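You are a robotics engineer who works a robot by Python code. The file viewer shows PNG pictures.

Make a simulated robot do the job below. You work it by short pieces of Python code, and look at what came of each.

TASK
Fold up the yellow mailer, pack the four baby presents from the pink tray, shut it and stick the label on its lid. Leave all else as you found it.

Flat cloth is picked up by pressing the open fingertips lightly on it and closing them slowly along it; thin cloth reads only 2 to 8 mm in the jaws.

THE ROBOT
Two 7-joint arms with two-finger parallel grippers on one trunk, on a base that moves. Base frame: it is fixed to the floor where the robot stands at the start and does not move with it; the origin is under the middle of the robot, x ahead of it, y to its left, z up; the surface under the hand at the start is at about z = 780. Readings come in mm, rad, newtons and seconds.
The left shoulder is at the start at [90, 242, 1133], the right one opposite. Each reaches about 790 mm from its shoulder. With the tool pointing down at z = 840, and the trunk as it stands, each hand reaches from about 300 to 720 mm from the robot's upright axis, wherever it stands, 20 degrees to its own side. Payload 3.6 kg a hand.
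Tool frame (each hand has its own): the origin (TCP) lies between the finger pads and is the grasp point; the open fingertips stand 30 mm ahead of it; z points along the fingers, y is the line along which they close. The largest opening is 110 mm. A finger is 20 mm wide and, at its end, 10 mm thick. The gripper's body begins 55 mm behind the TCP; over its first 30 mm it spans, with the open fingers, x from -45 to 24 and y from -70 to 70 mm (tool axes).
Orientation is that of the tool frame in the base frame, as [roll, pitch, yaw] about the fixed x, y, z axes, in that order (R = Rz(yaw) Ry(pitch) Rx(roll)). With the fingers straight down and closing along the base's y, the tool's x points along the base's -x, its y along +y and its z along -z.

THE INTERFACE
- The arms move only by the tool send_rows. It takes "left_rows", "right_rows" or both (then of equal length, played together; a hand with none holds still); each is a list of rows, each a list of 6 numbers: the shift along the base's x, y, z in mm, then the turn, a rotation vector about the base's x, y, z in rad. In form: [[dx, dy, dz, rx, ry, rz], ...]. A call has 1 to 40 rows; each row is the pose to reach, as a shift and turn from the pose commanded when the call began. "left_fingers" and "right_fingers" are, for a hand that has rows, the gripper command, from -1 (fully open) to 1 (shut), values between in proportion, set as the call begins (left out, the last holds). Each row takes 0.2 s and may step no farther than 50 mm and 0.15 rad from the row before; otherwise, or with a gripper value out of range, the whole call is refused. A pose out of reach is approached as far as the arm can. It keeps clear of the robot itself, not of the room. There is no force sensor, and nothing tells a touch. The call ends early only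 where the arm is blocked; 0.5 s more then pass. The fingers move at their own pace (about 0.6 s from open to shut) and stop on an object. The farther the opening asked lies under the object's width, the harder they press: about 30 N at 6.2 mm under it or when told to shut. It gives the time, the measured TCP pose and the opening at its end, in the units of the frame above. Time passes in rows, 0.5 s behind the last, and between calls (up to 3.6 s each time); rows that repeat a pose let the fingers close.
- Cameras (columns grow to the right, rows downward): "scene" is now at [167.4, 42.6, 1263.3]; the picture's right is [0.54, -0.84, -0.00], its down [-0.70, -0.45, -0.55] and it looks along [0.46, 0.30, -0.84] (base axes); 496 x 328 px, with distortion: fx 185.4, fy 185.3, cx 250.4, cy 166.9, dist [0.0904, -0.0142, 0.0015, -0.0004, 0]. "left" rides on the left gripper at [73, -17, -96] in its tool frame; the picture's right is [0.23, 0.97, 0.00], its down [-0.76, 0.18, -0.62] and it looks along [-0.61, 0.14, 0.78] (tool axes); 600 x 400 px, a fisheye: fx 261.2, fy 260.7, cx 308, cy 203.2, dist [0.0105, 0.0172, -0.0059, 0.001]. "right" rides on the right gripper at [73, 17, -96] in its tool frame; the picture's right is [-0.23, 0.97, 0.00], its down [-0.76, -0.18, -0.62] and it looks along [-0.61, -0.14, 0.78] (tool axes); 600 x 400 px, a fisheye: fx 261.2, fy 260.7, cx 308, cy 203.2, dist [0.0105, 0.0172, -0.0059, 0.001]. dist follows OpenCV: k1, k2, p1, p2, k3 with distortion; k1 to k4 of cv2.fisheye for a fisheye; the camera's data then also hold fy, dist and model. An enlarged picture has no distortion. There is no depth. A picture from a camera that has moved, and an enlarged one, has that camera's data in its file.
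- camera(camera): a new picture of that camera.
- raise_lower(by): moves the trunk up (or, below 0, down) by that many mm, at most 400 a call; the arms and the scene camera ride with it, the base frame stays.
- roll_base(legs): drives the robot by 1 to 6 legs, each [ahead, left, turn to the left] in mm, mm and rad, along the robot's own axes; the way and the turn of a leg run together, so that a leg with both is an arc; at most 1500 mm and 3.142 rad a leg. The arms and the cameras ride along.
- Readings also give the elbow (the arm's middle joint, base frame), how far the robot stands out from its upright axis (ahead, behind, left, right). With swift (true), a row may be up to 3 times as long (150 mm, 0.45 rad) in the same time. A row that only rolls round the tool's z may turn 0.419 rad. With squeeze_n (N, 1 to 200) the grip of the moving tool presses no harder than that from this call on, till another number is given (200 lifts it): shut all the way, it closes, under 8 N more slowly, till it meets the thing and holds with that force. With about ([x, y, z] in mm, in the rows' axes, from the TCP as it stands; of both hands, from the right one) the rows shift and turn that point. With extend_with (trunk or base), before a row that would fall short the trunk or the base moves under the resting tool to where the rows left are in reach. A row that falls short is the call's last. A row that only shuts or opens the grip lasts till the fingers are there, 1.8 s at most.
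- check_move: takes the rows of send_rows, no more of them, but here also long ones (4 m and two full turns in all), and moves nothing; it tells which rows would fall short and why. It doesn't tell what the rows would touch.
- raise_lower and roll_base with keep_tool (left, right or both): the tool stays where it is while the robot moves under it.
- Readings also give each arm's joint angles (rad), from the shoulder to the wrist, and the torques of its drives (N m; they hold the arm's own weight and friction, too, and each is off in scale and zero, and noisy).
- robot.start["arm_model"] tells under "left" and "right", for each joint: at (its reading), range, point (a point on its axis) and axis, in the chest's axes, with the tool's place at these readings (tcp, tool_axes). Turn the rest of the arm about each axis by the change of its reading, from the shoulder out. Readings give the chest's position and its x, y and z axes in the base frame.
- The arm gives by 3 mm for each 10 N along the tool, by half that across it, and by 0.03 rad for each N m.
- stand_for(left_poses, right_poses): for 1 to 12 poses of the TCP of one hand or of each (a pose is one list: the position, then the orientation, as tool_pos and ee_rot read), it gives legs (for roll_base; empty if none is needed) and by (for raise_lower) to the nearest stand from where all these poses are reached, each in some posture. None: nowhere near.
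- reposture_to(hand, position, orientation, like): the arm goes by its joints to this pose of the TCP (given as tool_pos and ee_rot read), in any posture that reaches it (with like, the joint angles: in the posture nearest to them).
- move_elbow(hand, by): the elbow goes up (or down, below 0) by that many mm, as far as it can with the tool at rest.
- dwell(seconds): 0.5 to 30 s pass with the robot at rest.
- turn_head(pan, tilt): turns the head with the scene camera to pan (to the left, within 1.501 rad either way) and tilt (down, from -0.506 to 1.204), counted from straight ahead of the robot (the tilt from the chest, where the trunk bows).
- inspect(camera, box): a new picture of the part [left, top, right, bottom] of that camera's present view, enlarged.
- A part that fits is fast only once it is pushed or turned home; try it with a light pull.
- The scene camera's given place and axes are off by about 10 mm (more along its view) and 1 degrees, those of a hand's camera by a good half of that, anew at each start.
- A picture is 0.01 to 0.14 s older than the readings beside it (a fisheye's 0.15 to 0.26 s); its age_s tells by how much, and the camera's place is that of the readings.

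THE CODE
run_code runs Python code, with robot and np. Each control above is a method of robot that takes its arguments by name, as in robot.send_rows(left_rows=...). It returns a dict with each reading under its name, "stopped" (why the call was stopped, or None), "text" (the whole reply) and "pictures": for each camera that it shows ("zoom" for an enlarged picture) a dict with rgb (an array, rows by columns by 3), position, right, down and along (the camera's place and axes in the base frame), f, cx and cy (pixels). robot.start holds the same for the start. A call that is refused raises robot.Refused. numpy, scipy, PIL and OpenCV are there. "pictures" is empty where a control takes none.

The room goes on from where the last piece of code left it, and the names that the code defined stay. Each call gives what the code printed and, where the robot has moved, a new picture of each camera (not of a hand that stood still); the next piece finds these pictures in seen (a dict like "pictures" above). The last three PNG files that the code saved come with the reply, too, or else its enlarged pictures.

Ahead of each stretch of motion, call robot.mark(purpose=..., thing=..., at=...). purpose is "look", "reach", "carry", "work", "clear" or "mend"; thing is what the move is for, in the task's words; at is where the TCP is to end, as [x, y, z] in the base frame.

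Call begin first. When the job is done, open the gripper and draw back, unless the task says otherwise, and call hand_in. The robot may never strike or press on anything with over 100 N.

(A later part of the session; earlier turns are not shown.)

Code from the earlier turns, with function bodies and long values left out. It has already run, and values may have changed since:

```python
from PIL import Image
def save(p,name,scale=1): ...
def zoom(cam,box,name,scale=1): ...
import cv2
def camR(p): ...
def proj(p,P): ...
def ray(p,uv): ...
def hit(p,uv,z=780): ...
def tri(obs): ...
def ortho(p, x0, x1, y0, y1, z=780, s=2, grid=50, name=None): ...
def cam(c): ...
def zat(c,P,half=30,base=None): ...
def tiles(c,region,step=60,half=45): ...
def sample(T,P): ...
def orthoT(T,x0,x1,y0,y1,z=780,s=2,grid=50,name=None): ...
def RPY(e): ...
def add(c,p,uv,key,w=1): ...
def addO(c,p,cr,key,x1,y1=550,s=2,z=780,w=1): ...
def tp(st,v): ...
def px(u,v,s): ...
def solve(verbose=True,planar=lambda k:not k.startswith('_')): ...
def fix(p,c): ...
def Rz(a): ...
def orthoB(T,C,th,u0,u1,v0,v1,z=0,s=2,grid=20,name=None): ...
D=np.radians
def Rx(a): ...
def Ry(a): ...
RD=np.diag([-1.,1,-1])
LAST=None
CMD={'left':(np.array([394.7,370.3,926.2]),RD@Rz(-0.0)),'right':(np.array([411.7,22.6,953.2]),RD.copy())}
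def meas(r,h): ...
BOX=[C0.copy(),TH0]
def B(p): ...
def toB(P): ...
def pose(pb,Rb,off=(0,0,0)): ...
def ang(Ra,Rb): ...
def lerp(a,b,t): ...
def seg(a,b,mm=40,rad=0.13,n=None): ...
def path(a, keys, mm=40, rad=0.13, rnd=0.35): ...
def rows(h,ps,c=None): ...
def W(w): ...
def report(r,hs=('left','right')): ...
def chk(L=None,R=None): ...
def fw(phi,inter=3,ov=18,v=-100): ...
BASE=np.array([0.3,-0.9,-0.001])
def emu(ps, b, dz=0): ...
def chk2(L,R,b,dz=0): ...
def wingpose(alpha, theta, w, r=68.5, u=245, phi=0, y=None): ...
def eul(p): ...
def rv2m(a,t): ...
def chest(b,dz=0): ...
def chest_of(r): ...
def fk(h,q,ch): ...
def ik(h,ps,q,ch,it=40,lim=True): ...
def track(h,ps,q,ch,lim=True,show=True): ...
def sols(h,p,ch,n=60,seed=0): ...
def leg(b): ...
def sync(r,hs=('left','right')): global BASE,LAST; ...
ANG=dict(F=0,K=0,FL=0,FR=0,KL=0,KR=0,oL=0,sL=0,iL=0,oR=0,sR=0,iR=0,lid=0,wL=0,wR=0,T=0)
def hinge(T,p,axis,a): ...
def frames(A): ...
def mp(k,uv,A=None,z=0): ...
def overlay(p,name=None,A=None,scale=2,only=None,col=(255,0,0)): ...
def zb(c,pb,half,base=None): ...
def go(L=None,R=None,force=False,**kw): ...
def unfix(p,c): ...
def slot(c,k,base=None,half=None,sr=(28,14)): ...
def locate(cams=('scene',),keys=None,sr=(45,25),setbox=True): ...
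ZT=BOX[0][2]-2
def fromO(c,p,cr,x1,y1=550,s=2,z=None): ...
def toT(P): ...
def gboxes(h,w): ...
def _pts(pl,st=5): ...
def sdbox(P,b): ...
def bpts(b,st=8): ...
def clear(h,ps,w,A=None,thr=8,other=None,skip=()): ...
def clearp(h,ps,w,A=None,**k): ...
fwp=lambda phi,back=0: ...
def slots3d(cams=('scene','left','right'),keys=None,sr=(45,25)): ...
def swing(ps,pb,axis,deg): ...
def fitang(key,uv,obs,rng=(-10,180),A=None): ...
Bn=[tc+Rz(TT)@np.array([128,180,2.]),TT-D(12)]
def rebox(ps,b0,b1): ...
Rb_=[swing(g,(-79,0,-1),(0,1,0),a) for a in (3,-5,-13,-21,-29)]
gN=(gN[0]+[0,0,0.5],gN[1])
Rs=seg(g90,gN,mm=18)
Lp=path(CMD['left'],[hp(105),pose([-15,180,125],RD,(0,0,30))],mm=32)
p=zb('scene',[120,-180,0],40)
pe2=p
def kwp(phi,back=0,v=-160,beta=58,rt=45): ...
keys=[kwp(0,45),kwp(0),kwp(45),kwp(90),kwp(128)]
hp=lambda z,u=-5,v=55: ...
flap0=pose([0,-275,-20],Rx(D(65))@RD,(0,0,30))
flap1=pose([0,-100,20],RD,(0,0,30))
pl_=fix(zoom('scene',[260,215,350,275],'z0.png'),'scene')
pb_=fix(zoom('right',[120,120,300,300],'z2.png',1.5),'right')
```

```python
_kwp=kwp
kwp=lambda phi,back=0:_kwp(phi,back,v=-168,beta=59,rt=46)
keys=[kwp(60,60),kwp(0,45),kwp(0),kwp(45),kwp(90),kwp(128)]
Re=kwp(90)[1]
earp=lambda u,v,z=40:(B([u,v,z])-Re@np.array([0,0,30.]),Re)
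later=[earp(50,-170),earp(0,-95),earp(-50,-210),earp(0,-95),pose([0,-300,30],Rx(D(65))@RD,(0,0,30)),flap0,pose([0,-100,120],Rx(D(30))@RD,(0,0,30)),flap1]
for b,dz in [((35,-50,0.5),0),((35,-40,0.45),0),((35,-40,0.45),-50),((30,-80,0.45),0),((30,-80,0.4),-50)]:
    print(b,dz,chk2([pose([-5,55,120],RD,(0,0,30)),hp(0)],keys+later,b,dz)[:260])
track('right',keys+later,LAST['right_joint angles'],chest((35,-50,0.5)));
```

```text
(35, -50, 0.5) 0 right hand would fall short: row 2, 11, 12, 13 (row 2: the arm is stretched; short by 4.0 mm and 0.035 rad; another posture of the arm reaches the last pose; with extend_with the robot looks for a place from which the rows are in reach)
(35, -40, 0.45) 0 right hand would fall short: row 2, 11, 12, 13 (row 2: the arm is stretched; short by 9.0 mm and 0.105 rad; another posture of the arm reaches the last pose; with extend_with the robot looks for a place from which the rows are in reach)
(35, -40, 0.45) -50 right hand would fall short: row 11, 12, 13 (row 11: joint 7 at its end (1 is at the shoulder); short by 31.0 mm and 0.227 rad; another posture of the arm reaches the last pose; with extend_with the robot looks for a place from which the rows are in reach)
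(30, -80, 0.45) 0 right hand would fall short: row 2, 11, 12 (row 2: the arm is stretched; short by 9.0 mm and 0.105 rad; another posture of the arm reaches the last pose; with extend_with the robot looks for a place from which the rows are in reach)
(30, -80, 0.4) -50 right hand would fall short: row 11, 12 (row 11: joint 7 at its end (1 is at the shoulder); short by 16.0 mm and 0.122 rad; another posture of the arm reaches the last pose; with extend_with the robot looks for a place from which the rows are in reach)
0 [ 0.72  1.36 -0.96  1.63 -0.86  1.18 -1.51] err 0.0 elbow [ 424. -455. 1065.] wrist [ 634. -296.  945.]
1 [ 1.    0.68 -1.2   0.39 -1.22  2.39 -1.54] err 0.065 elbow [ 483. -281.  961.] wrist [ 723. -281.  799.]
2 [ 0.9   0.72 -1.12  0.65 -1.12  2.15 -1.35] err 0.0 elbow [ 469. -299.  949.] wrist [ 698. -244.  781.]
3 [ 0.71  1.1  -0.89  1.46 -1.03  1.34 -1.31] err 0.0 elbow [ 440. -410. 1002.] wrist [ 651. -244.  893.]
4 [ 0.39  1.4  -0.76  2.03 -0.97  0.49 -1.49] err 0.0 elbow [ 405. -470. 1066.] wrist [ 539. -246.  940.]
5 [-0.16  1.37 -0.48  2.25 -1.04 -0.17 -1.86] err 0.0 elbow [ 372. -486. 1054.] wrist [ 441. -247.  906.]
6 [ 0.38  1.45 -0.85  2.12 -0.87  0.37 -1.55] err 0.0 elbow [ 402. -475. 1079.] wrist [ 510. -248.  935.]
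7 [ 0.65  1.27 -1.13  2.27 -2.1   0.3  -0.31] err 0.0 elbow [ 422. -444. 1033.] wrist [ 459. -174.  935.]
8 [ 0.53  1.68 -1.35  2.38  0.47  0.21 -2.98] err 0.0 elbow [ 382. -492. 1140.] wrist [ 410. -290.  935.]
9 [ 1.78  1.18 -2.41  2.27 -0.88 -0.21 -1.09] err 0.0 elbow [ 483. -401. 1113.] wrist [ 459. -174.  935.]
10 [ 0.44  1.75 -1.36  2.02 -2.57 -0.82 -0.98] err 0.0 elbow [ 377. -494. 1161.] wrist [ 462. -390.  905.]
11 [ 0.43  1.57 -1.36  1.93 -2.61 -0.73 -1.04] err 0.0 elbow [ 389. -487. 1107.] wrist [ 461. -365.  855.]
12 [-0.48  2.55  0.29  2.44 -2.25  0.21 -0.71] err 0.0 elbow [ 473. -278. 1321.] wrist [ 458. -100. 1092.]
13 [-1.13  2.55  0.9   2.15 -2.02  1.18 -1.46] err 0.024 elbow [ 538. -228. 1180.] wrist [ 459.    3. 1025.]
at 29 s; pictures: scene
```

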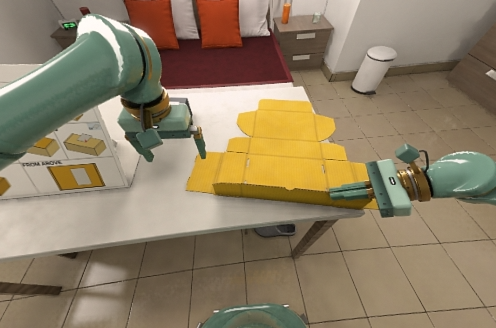

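```python
for b,dz in [((50,40,0.25),-100),((40,20,0.25),-130),((40,0,0.2),-150),((30,-20,0.3),-100),((50,80,0.3),-130)]:
    print(b,dz,chk2([pose([-5,55,120],RD,(0,0,30)),hp(0)],keys+later,b,dz)[:200])
track('right',keys+later,LAST['right_joint angles'],chest((40,20,0.25),-130));
```

```text
(50, 40, 0.25) -100 right hand would fall short: row 11, 12, 13 (row 11: joint 3, 7 at its end (1 is at the shoulder); short by 34.0 mm and 0.262 rad; another posture of the arm reaches the last pose; with extend_with th
(40, 20, 0.25) -130 right hand would fall short: row 11, 12, 13 (row 11: joint 3, 7 at its end (1 is at the shoulder); short by 22.0 mm and 0.157 rad; another posture of the arm reaches the last pose; with extend_with th
(40, 0, 0.2) -150 right hand would fall short: row 11, 12 (row 11: joint 7 at its end (1 is at the shoulder); short by 10.0 mm and 0.07 rad; another posture of the arm reaches the last pose; with extend_with the robot 
(30, -20, 0.3) -100 right hand would fall short: row 11, 12, 13 (row 11: joint 3, 7 at its end (1 is at the shoulder); short by 25.0 mm and 0.192 rad; another posture of the arm reaches the last pose; with extend_with th
(50, 80, 0.3) -130 right hand would fall short: row 11, 12, 13 (row 11: joint 7 at its end (1 is at the shoulder); short by 43.0 mm and 0.314 rad; another posture of the arm reaches the last pose; with extend_with the r
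0 [ 1.16  1.17 -0.94  1.58 -1.2   1.62 -1.28] err 0.0 elbow [ 378. -430.  935.] wrist [ 634. -296.  945.]
1 [ 1.25  0.68 -1.27  0.65 -1.3   2.47 -1.32] err 0.0 elbow [ 451. -305.  882.] wrist [ 722. -282.  781.]
2 [ 1.14  0.74 -1.14  0.94 -1.13  2.13 -1.01] err 0.0 elbow [ 434. -326.  868.] wrist [ 698. -244.  781.]
3 [ 1.13  1.   -0.98  1.49 -1.2   1.63 -1.12] err 0.0 elbow [ 403. -394.  903.] wrist [ 651. -244.  893.]
4 [ 0.93  1.3  -0.83  2.05 -1.26  0.99 -1.24] err 0.0 elbow [ 340. -457.  939.] wrist [ 539. -246.  940.]
5 [ 0.69  1.53 -0.88  2.38 -1.43  0.24 -1.34] err 0.0 elbow [ 294. -485.  982.] wrist [ 441. -247.  906.]
6 [ 0.85  1.38 -0.81  2.16 -1.22  0.9  -1.22] err 0.0 elbow [ 323. -469.  952.] wrist [ 510. -248.  935.]
7 [ 0.94  1.22 -0.93  2.36 -1.66  0.79 -0.67] err 0.0 elbow [ 353. -443.  920.] wrist [ 459. -174.  935.]
8 [ 0.78  1.82 -1.01  2.47 -0.72  0.61 -1.63] err 0.0 elbow [ 246. -495. 1056.] wrist [ 410. -290.  935.]
9 [ 0.82  1.18 -0.78  2.36 -1.71  0.87 -0.69] err 0.0 elbow [ 349. -440.  903.] wrist [ 459. -174.  935.]
10 [ 2.75  2.13 -2.55  2.09 -1.39  1.41 -2.98] err 0.249 elbow [ 191. -473.  864.] wrist [ 463. -380.  899.]
11 [ 2.55  2.02 -2.55  2.26 -1.37  1.15 -2.98] err 0.181 elbow [ 190. -488.  901.] wrist [ 437. -337.  895.]
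12 [ 2.67  0.87 -2.26  2.29 -1.23  0.9  -2.05] err 0.0 elbow [ 387. -372. 1162.] wrist [ 458. -100. 1092.]
13 [ 2.54  0.34 -2.36  2.15 -1.35  1.01 -1.86] err 0.0 elbow [ 430. -219. 1198.] wrist [ 456.   10. 1022.]
at 29 s; pictures: scene
```

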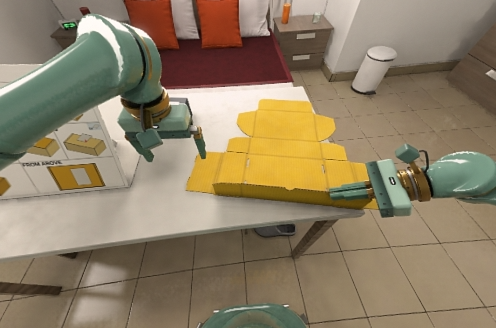

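```python
def along(ps,d): return (ps[0]+ps[1][:,2]*d,ps[1])
robot.mark(purpose='clear',thing='yellow mailer: front wall',at=list(along(CMD['right'],-70)[0]))
g=CMD['right']
r=go(None,[g]+seg(g,along(g,-70),n=3),rw=40)
pf=zb('scene',[-70,0,40],90); overlay(pf,'z1.png',scale=2.6)
robot.mark(purpose='reach',thing='yellow mailer: back wall, by its right ear',at=list(kwp(0)[0]))
r=robot.roll_base(legs=[leg((45,30,0.25))],keep_tool='left'); print(r['stopped'])
r=robot.raise_lower(by=-110,keep_tool='both'); print(r['text']); sync(r); report(r)
```

```text
right tcpB [ -83.1 -183.7  117. ] errB [-0.4  2.3  1.3] rot [ 0.001 -0.002  0.003] w 39.6 q [ 0.63  1.58 -0.92  2.06 -0.81  0.9  -1.9 ] elb [ 158. -387. 1122.]
None
clock: 36.4
left_tool_pos: [399.6, 380.8, 937.5]
left_ee_rot: [3.139, 0.002, -2.957]
left_width: 110.1
left_joint angles: [1.827, 1.028, -1.091, 2.251, 2.777, -2.477, 2.157]
left_joint torques: [9.61, -0.38, 5.29, -1.63, -0.01, -0.1, -0.02]
left_elbow: [227.4, 590.3, 1024.0]
right_tool_pos: [481.7, -152.0, 897.4]
right_ee_rot: [3.137, -1.03, 1.651]
right_width: 39.6
right_joint angles: [0.853, 1.951, -0.855, 2.295, -0.541, 0.962, -1.943]
right_joint torques: [2.85, 9.28, 6.31, -1.02, 0.56, 0.06, 0.05]
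right_elbow: [278.7, -466.3, 1115.1]
trunk travel left (down, up): [-141.0, 622.0]
robot x, y, heading: [45.0, 37.2, 0.241]
stands out: [488.0, 303.0, 565.0, 610.0]
chest position: [156.2, 62.3, 1028.8]
chest axes: [[0.917, 0.2341, -0.323], [-0.2474, 0.9689, 0.0001], [0.313, 0.0799, 0.9464]]
head pan, tilt: [-0.051, 0.948]
left tcpB [-51.4 272.  155.8] errB [0. 0. 0.] rot [0. 0. 0.] w 110.1 q [ 1.83  1.03 -1.09  2.25  2.78 -2.48  2.16] elb [ 227.  590. 1024.]
right tcpB [  23.4 -261.9  115.7] errB [0. 0. 0.] rot [0. 0. 0.] w 39.6 q [ 0.85  1.95 -0.86  2.3  -0.54  0.96 -1.94] elb [ 279. -466. 1115.]
at 36 s; pictures: scene, right, z1.png
```

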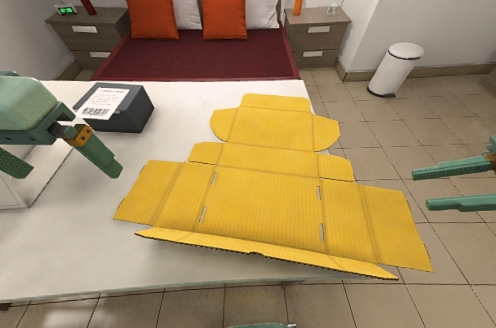

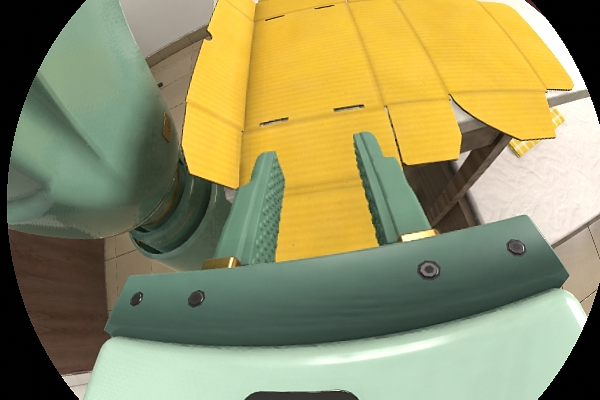

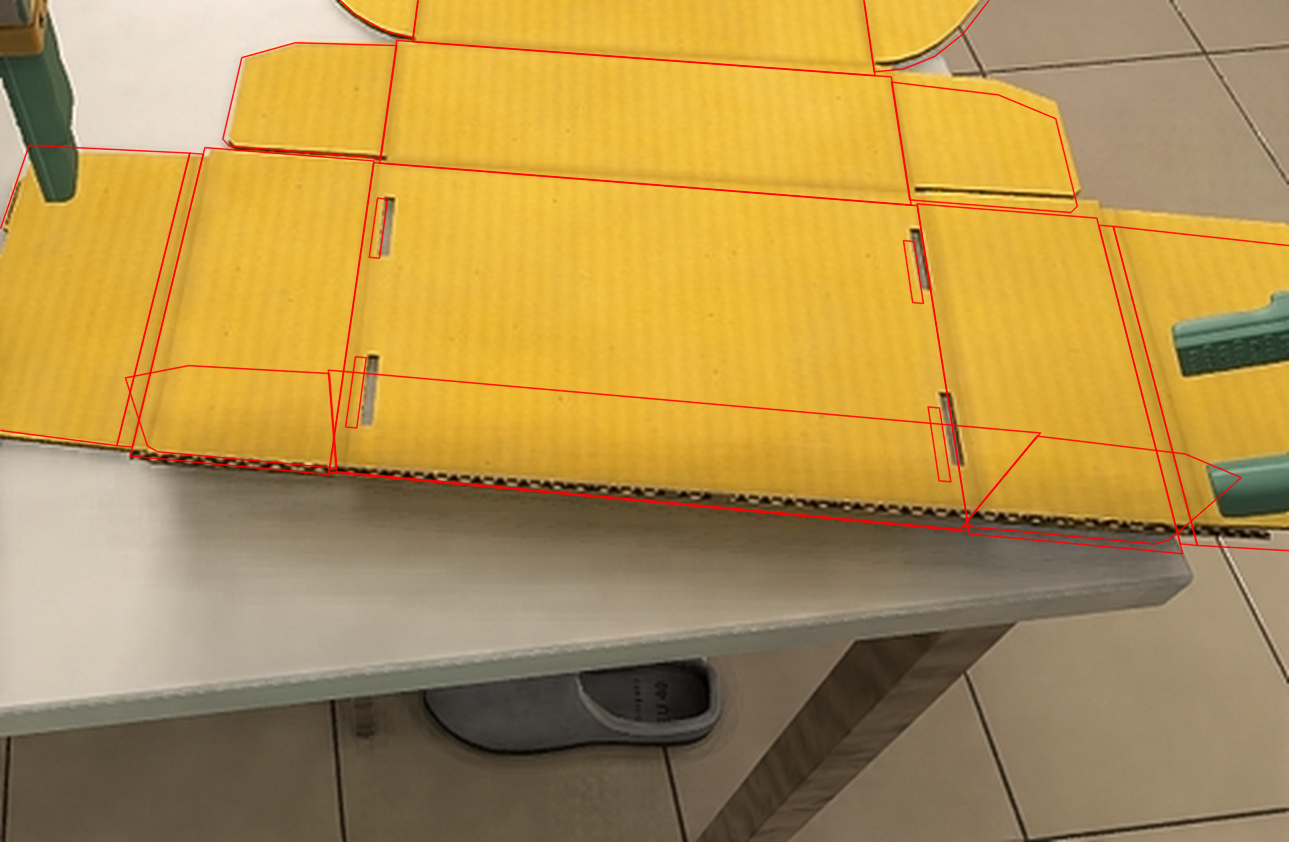

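```python
locate()
print('then',fitang(('F','FL'),(-138.6,194.6),[(pf,px(133,455,2.6))]))
p=zb('scene',[-70,0,20],170); overlay(p,'z1.png',scale=2.6,A=dict(ANG,F=58)); pa=p
p=zb('right',[-90,-100,30],110); overlay(p,'z2.png',scale=1.5,A=dict(ANG,F=58)); pb=p
```

```text
scene sLB [ 42.5 113.   32.6   5.2]
scene sLF [-41.  111.1  32.8   5.4]
scene sRB [  48.4 -120.4   32.8    5.2]
scene sRF [ -35.4 -122.2   32.8    5.4]
centre [458.4 105. ] deg 2.18 res 0.2
then (np.float64(63.75), np.float64(0.8205046591503894))
at 36 s; pictures: z1.png, z2.png
```

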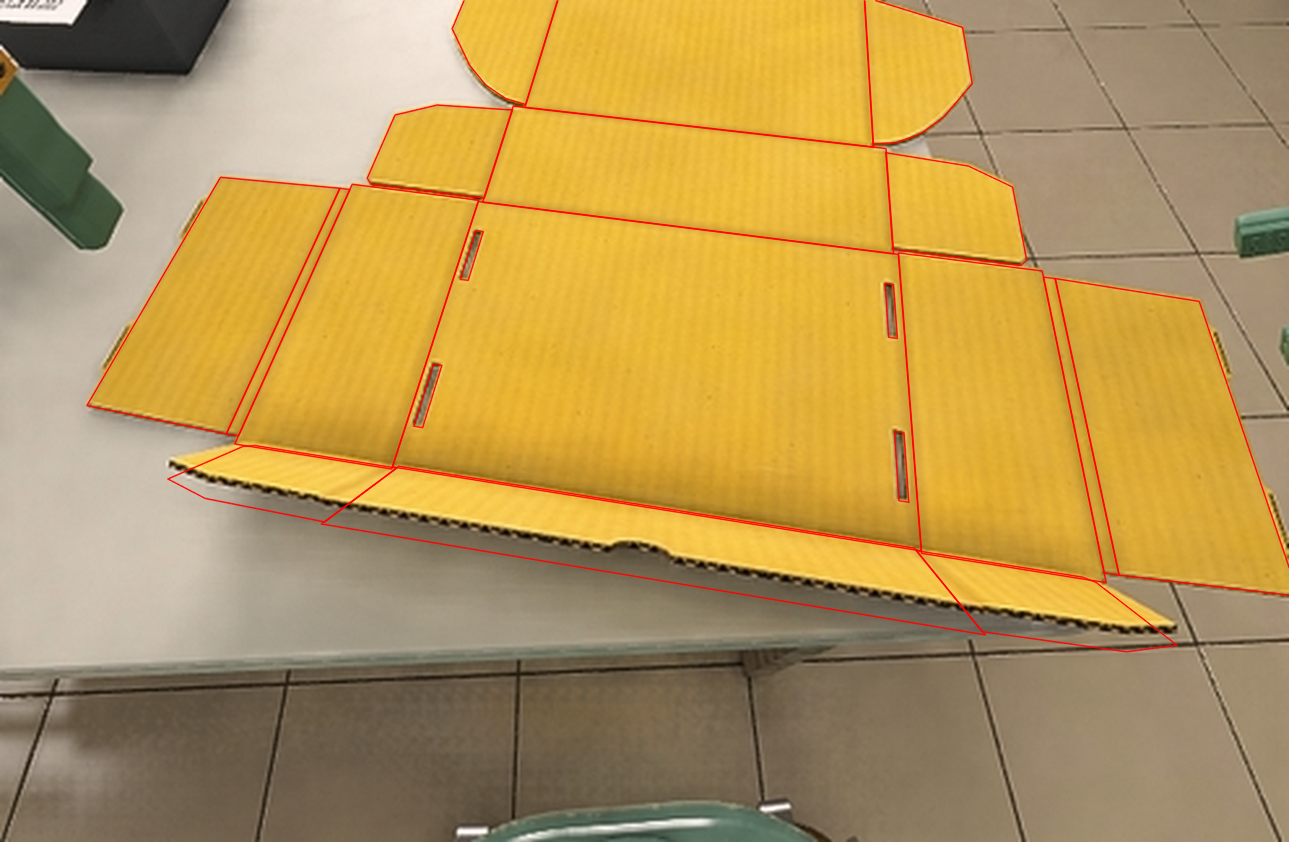

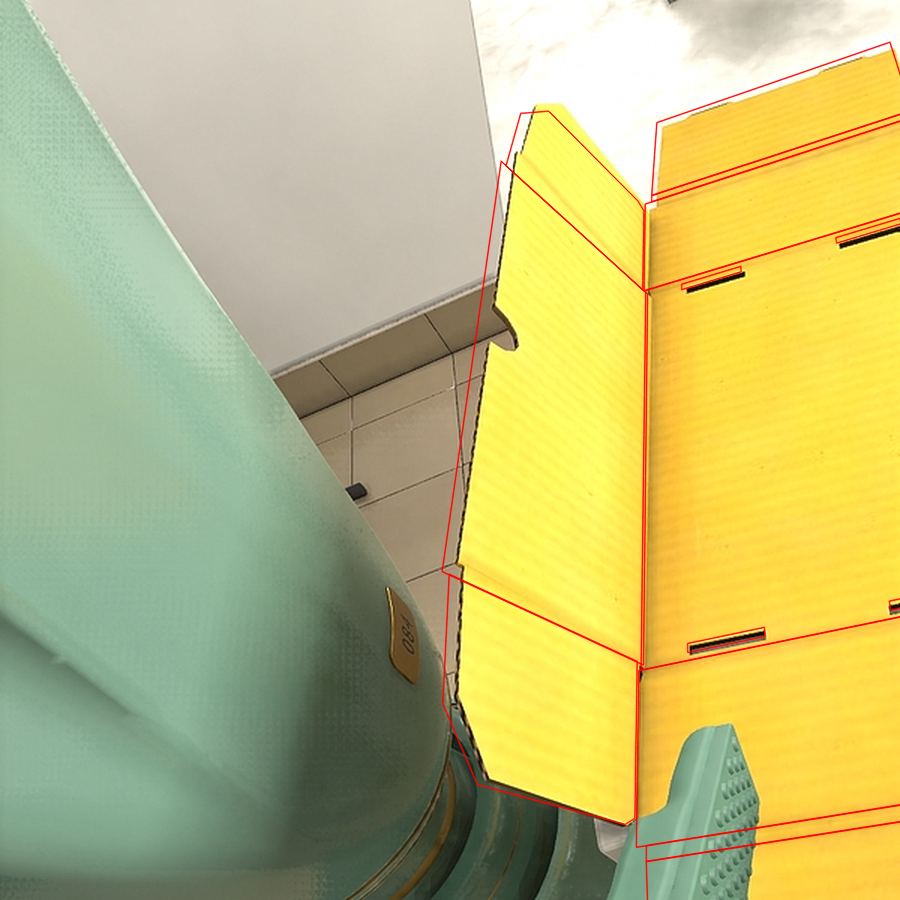

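```python
ANG['F']=63.5
kwp=lambda phi,back=0:_kwp(phi,back,v=-165,beta=59,rt=46)
Rr=path(CMD['right'],[kwp(25,65),kwp(0,42),kwp(0)],mm=30); print(len(Rr)); clearp('right',Rr,40)
RL=Rz(-np.pi/2)@RD
hq=lambda z,v=245:pose([0,v,z],RL,(0,0,30))
Lp=path(CMD['left'],[hq(50)],mm=30,rad=0.14); print(len(Lp)); clearp('left',Lp,110)
chk(Lp,Rr+[kwp(a) for a in range(8,129,8)])
```

```text
14
13 [('table', 'tip+', 4.9)]
13
every row is in reach
at 36 s; pictures: scene
```

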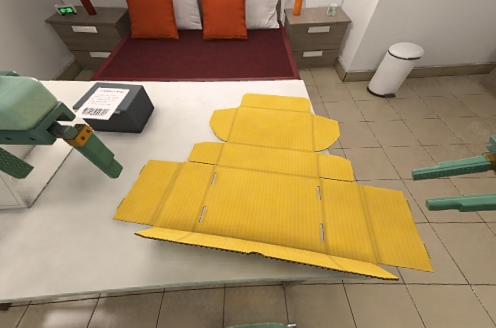

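```python
Rr=Rr[:-1]+[kwp(0,8),kwp(0,1)]
r=go(Lp,Rr)
p=zb('right',[120,-175,0],150); overlay(p,'z1.png',scale=1.5)
p=zb('scene',[120,-175,0],50); overlay(p,'z2.png',scale=2.6)
print(robot.camera(camera='left').keys())
```

```text
left tcpB [ -1.4 245.2  78.9] errB [-1.4  0.2 -1.1] rot [ 0.003  0.004 -0.002] w 110.1 q [ 1.58  0.84 -1.08  2.15  2.45 -2.43  0.4 ] elb [277. 565. 964.]
right tcpB [ 142.9 -192.3   -0.5] errB [ 1.9 -0.7  0.5] rot [-0.004  0.    -0.   ] w 39.6 q [ 1.02  0.8  -0.82  1.12 -1.32  2.16 -0.96] elb [ 443. -327.  854.]
dict_keys(['stopped', 'text', 'taken', 'pictures'])
at 40 s; pictures: scene, right, left, z1.png, z2.png
```

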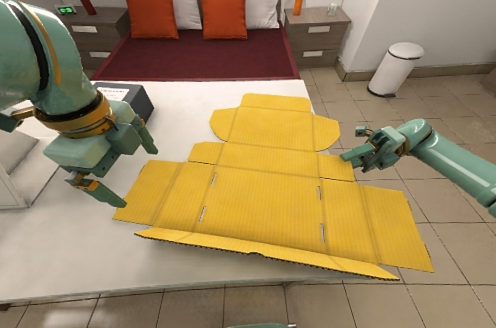

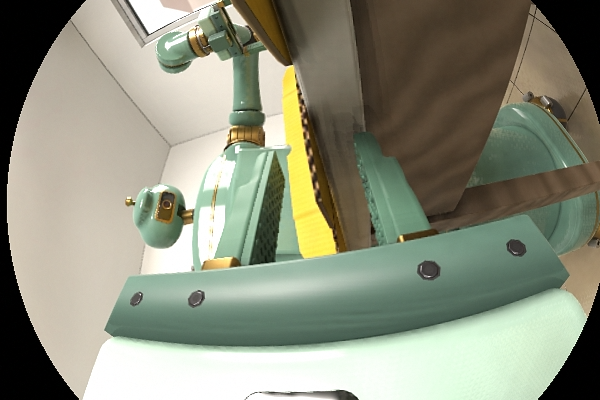

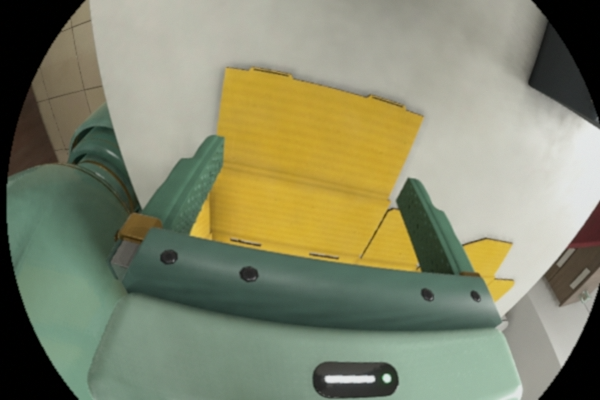

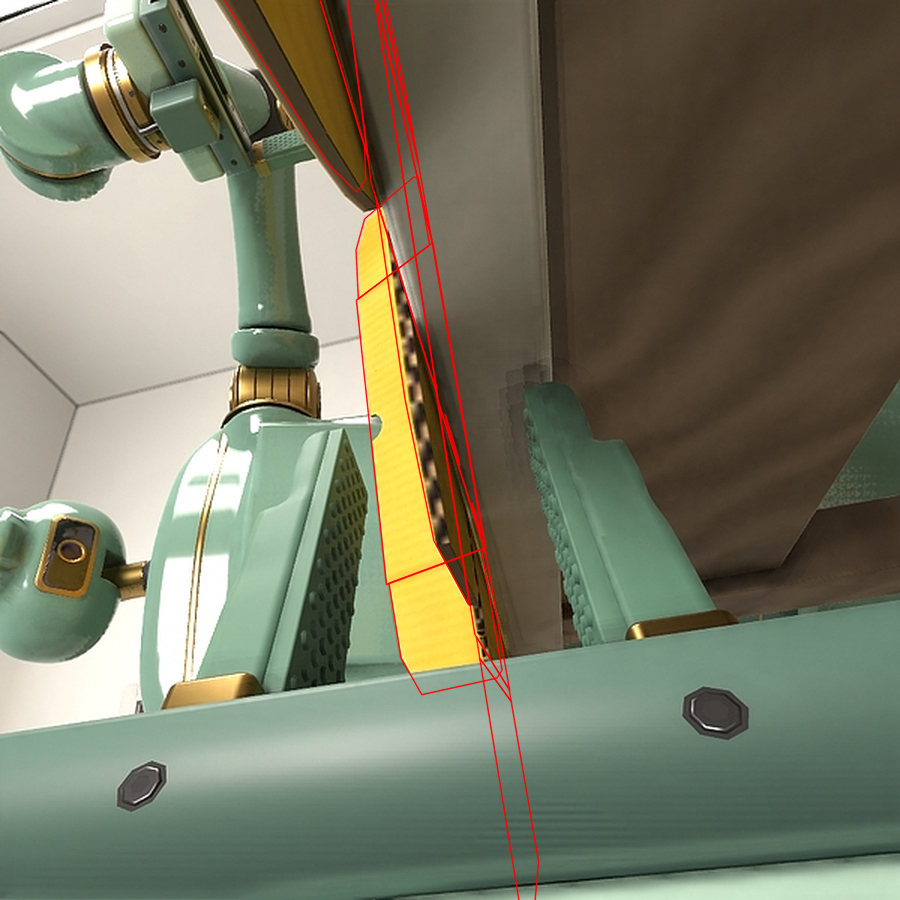

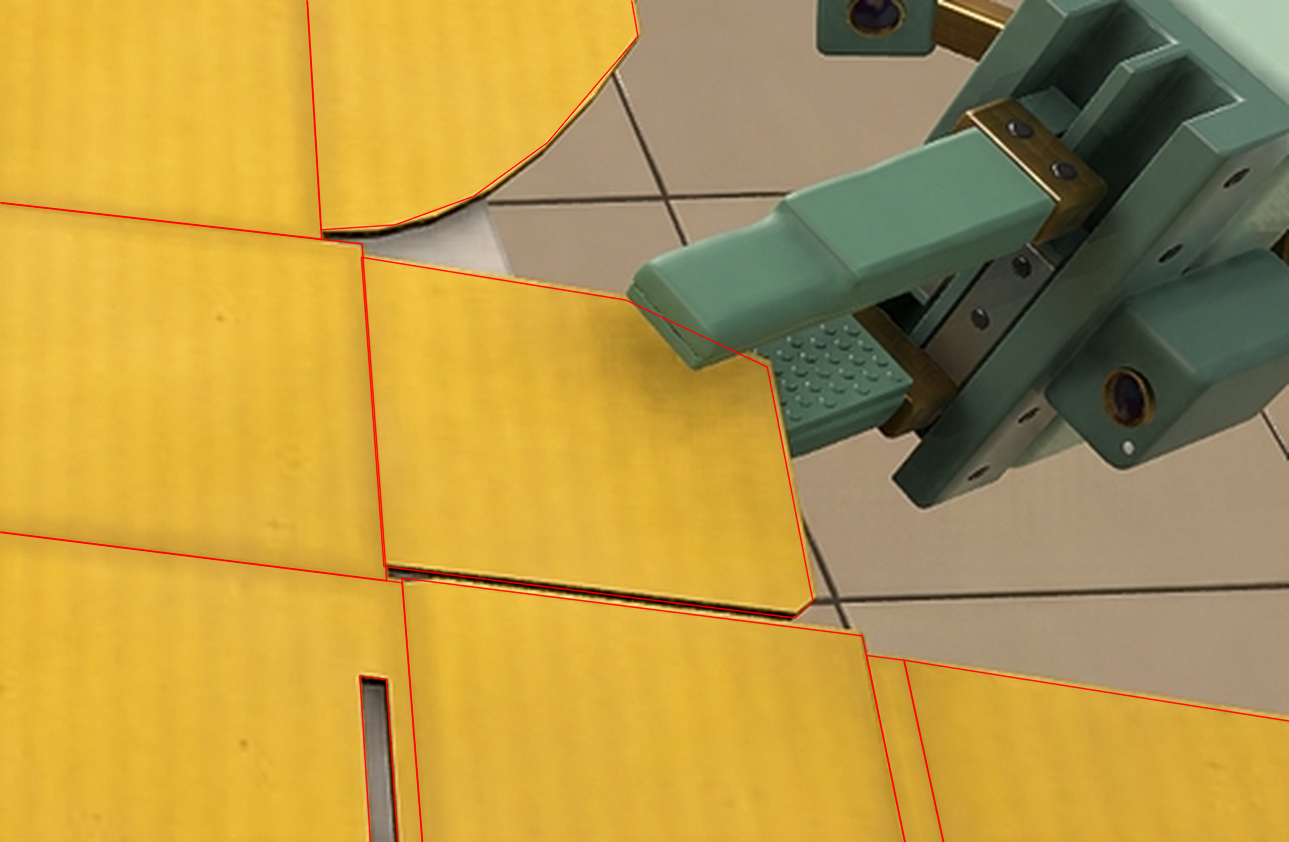

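```python
_gb=gboxes
def gboxes(h,w):
    G=_gb(h,w); G['body']=((-25,24),(-70,70),(-85,-55)); G['house']=((-28,28),(-66,66),(-112,-85)); G['sens']=((-46,-24),(-24,24),(-110,-60)); return G
robot.mark(purpose='work',thing='yellow mailer: fold the back wall up',at=list(kwp(132)[0]))
g=CMD['right']
r=go([hq(25),hq(6),hq(-2),hq(-6.5)],[g]*4,rw=0)
# swing about the crease, allowing for the hand's standing offset
off=meas(r,'right')[0]-g[0]; print(off)
def ksw(a): 
    m=swing((g[0]+off,g[1]),(79,0,-1),(0,-1,0),a); return (m[0]-off*0.7,m[1])
r=go(None,[ksw(a) for a in (5,12,20,28,36,44,52,60)]); print(r['right_joint torques'])
ANG['K']=57
p=zb('scene',[80,-30,40],170); overlay(p,'z1.png',scale=2.6)
```

```text
left tcpB [ -2.  245.8  31.2] errB [-2.   0.8  7.7] rot [ 0.001  0.001 -0.001] w 109.6 q [ 1.4   0.83 -1.04  2.15  2.26 -2.38  0.31] elb [259. 558. 925.]
right tcpB [ 142.  -192.2   -1.4] errB [ 1.  -0.7 -0.4] rot [ 0.002  0.001 -0.   ] w 2.1 q [ 1.02  0.79 -0.83  1.12 -1.32  2.17 -0.97] elb [ 443. -327.  857.]
[ 1.06860622 -0.61263926 -0.35939391]
right tcpB [ 110.4 -191.8   55.4] errB [ 0.3 -0.1  1.8] rot [ 0.003  0.002 -0.004] w 2.2 q [ 0.83  1.11 -0.52  1.81 -1.36  1.54 -1.16] elb [ 395. -409.  902.]
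[9.22, 7.83, 6.87, 2.94, 0.85, 0.06, -0.16]
at 43 s; pictures: scene, right, left, z1.png
```

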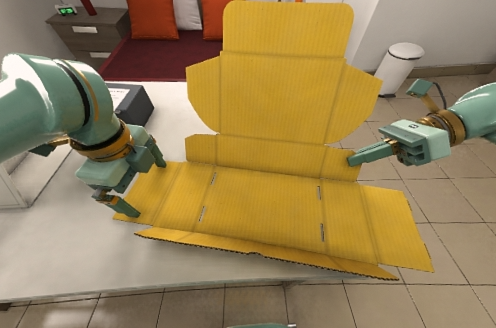

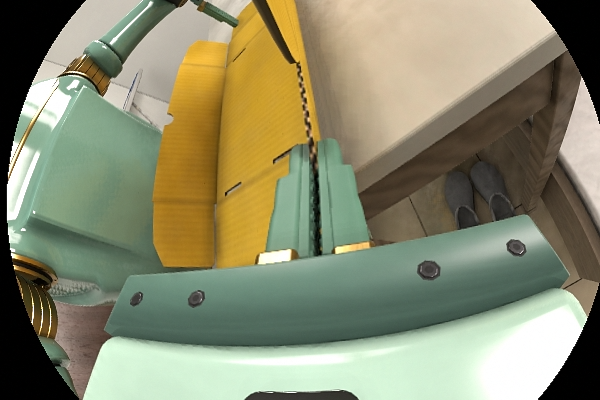

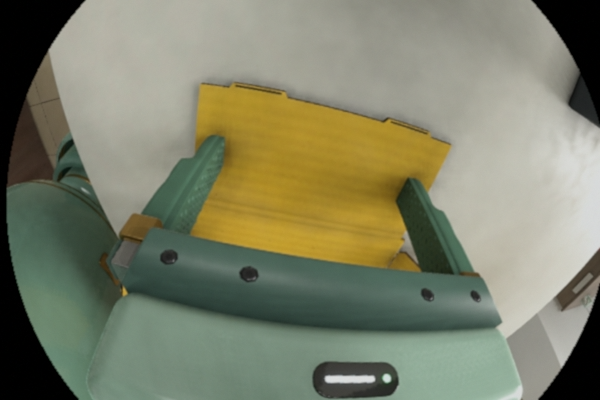

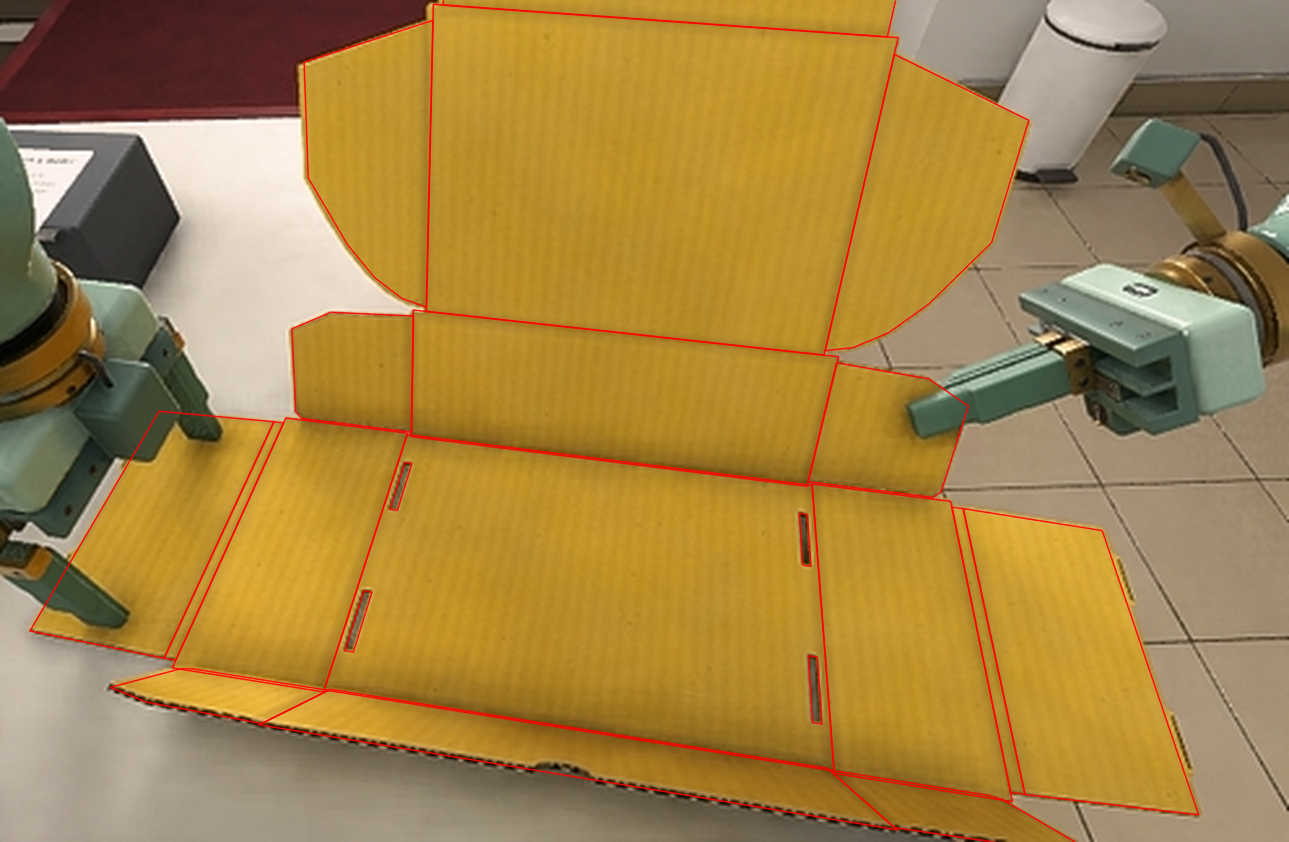

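```python
p=fix(cam('right'),'right'); pc=fix(zoom('right',[20,20,220,300],'z0.png'),'right')
# side view in the robot's mid-plane
fw_=Rz(BASE[2])[:,0]; o=np.r_[BASE[:2],0]
xs=np.arange(0,450,0.5); zs=np.arange(1250,700,-0.5); X,Z=np.meshgrid(xs,zs)
im=sample([pc],o+X.ravel()[:,None]*fw_+Z.ravel()[:,None]*np.array([0,0,1])).reshape(X.shape+(3,)).astype(np.uint8).copy()
for x in range(0,450,50):
    for z in range(750,1250,50): cv2.drawMarker(im,(x*2,(1250-z)*2),(255,0,0),cv2.MARKER_CROSS,7,1); cv2.putText(im,str(z),(2,(1250-z)*2),0,0.4,(0,0,255),1)
    cv2.putText(im,str(x),(x*2,12),0,0.4,(0,0,255),1)
for K in (120,135,150,165):
    for v in(-90,0,90):
        P=B(mp('T',(385,v),dict(ANG,K=K))); q=(P-o)@Rz(BASE[2]); print(K,q.round()); cv2.circle(im,(int(q[0]*2),int((1250-q[2])*2)),4,(255,0,255),-1)
Image.fromarray(im).save('z1.png')
```

```text
120 [ 326. -106. 1045.]
120 [ 344.  -18. 1045.]
120 [ 362.   70. 1045.]
135 [264. -93. 996.]
135 [282.  -5. 996.]
135 [301.  83. 996.]
150 [217. -83. 933.]
150 [235.   5. 933.]
150 [253.  93. 933.]
165 [187. -77. 859.]
165 [205.  11. 859.]
165 [223.  99. 859.]
at 43 s; pictures: z0.png, z1.png
```

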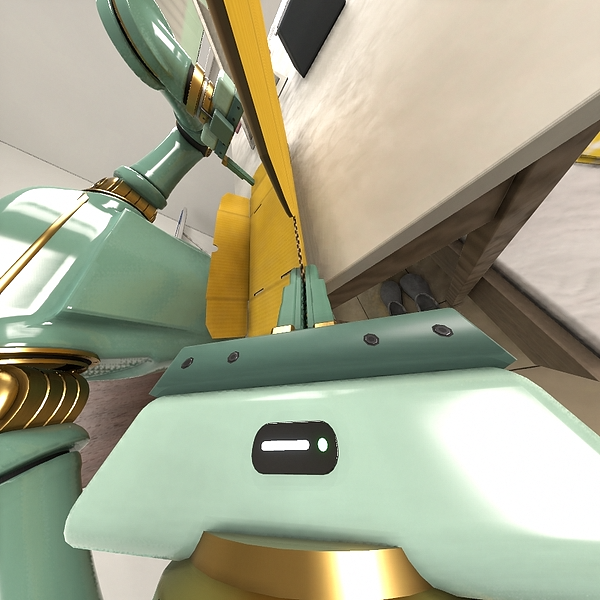

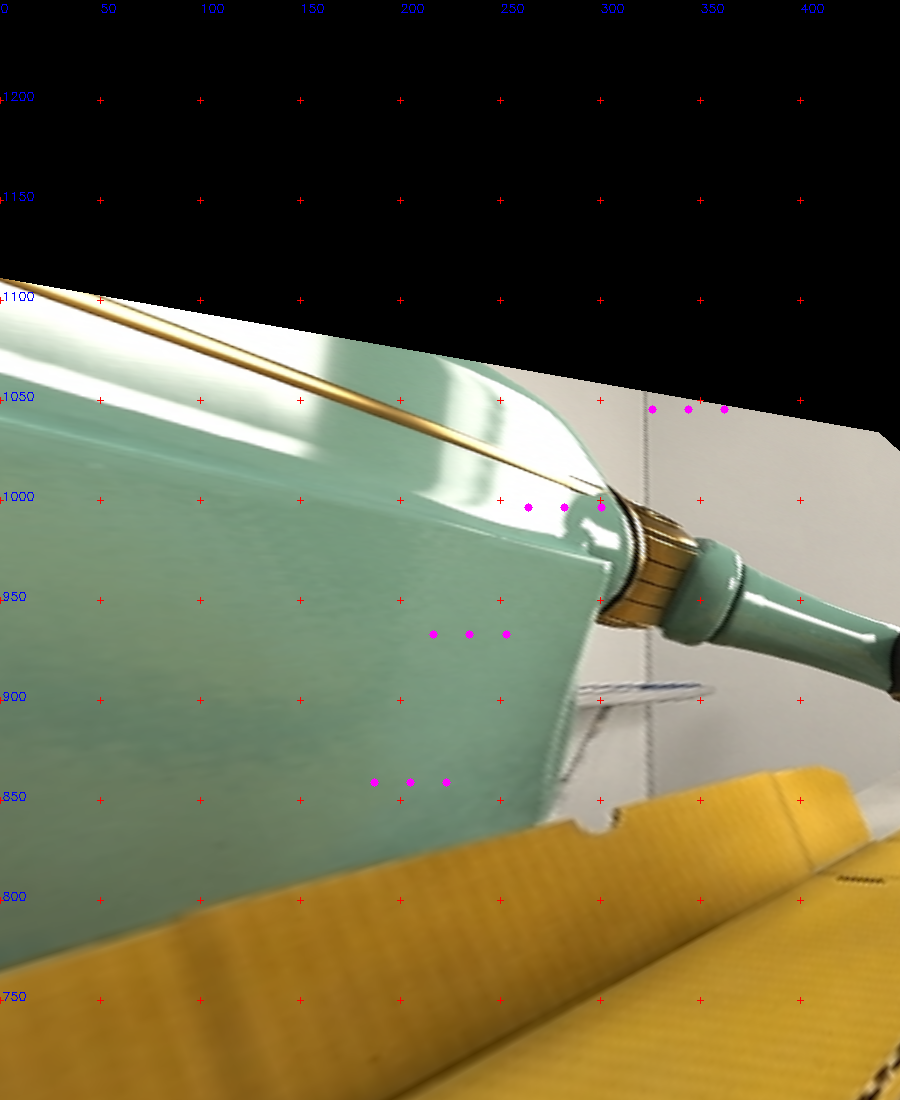

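```python
pc=fix(zoom('left',[10,100,170,380],'z0.png'),'left'); print((pc['position']-o)@Rz(BASE[2]),(p['position']-o)@Rz(BASE[2]))
im=sample([pc],o+X.ravel()[:,None]*fw_+Z.ravel()[:,None]*np.array([0,0,1])).reshape(X.shape+(3,)).astype(np.uint8).copy()
for x in range(0,450,50):
    for z in range(750,1250,50): cv2.drawMarker(im,(x*2,(1250-z)*2),(255,0,0),cv2.MARKER_CROSS,7,1); cv2.putText(im,str(z),(2,(1250-z)*2),0,0.4,(0,0,255),1)
    cv2.putText(im,str(x),(x*2,12),0,0.4,(0,0,255),1)
for K in (120,135,150,165):
    for v in(-90,0,90):
        P=B(mp('T',(385,v),dict(ANG,K=K))); q=(P-o)@Rz(BASE[2]); cv2.circle(im,(int(q[0]*2),int((1250-q[2])*2)),4,(255,0,255),-1)
Image.fromarray(im).save('z1.png')
```

```text
[459.12229928 288.16086379 913.3427038 ] [ 537.64874068 -298.54581816  918.05892362]
at 43 s; pictures: z0.png, z1.png
```

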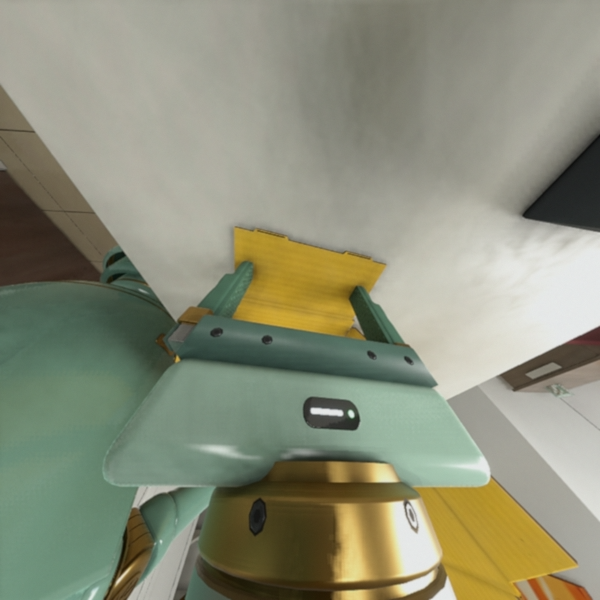

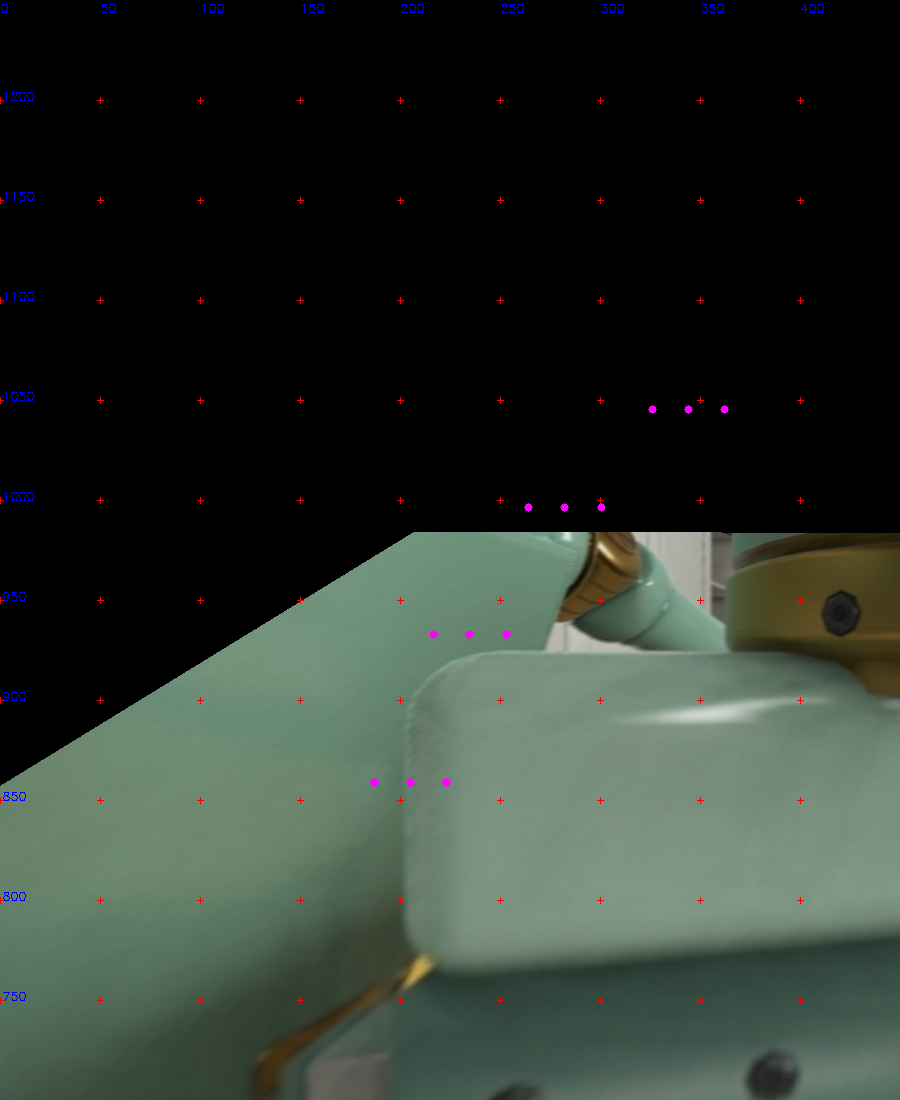

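```python
r=go(None,[ksw(a) for a in (68,76,84,92,100,106,108,108)]); print(r['right_joint torques'])
p=zb('scene',[60,-30,80],200); overlay(p,'z1.png',scale=2.6,A=dict(ANG,K=105))
r=go(None,[ksw(a) for a in (101,93,85,77,69,61,54,50)]); print(r['right_joint torques'])
robot.mark(purpose='clear',thing='yellow mailer: back ear',at=list(CMD['right'][0]))
r=go(None,[CMD['right']]*2,rw=40)
p2=zb('scene',[80,-30,40],170); overlay(p2,'z2.png',scale=2.6,A=dict(ANG,K=50))
p3=zb('right',mp('KR',(130,-170),dict(ANG,K=50)),150); overlay(p3,'z3.png',scale=1.5,A=dict(ANG,K=50))
```

```text
right tcpB [  59.9 -191.6   61.4] errB [0.7 0.2 2.2] rot [ 0.007 -0.     0.001] w 2.1 q [-0.14  1.38  0.23  2.32 -1.31  0.74 -1.44] elb [ 314. -464.  959.]
[4.37, 8.82, 5.84, 1.92, 0.01, -0.14, -0.02]
right tcpB [ 119.5 -193.    47.4] errB [ 0.4 -1.2  0.2] rot [0.003 0.01  0.009] w 2.1 q [ 0.91  1.04 -0.61  1.67 -1.36  1.68 -1.14] elb [ 408. -391.  892.]
[9.45, 7.12, 7.26, 2.59, 0.72, -0.64, -0.02]
right tcpB [ 120.4 -191.3   48.4] errB [1.4 0.5 1.2] rot [ 0.003 -0.001 -0.002] w 40.5 q [ 0.9   1.04 -0.6   1.68 -1.36  1.67 -1.13] elb [ 409. -392.  893.]
at 48 s; pictures: scene, right, z1.png, z2.png, z3.png
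```

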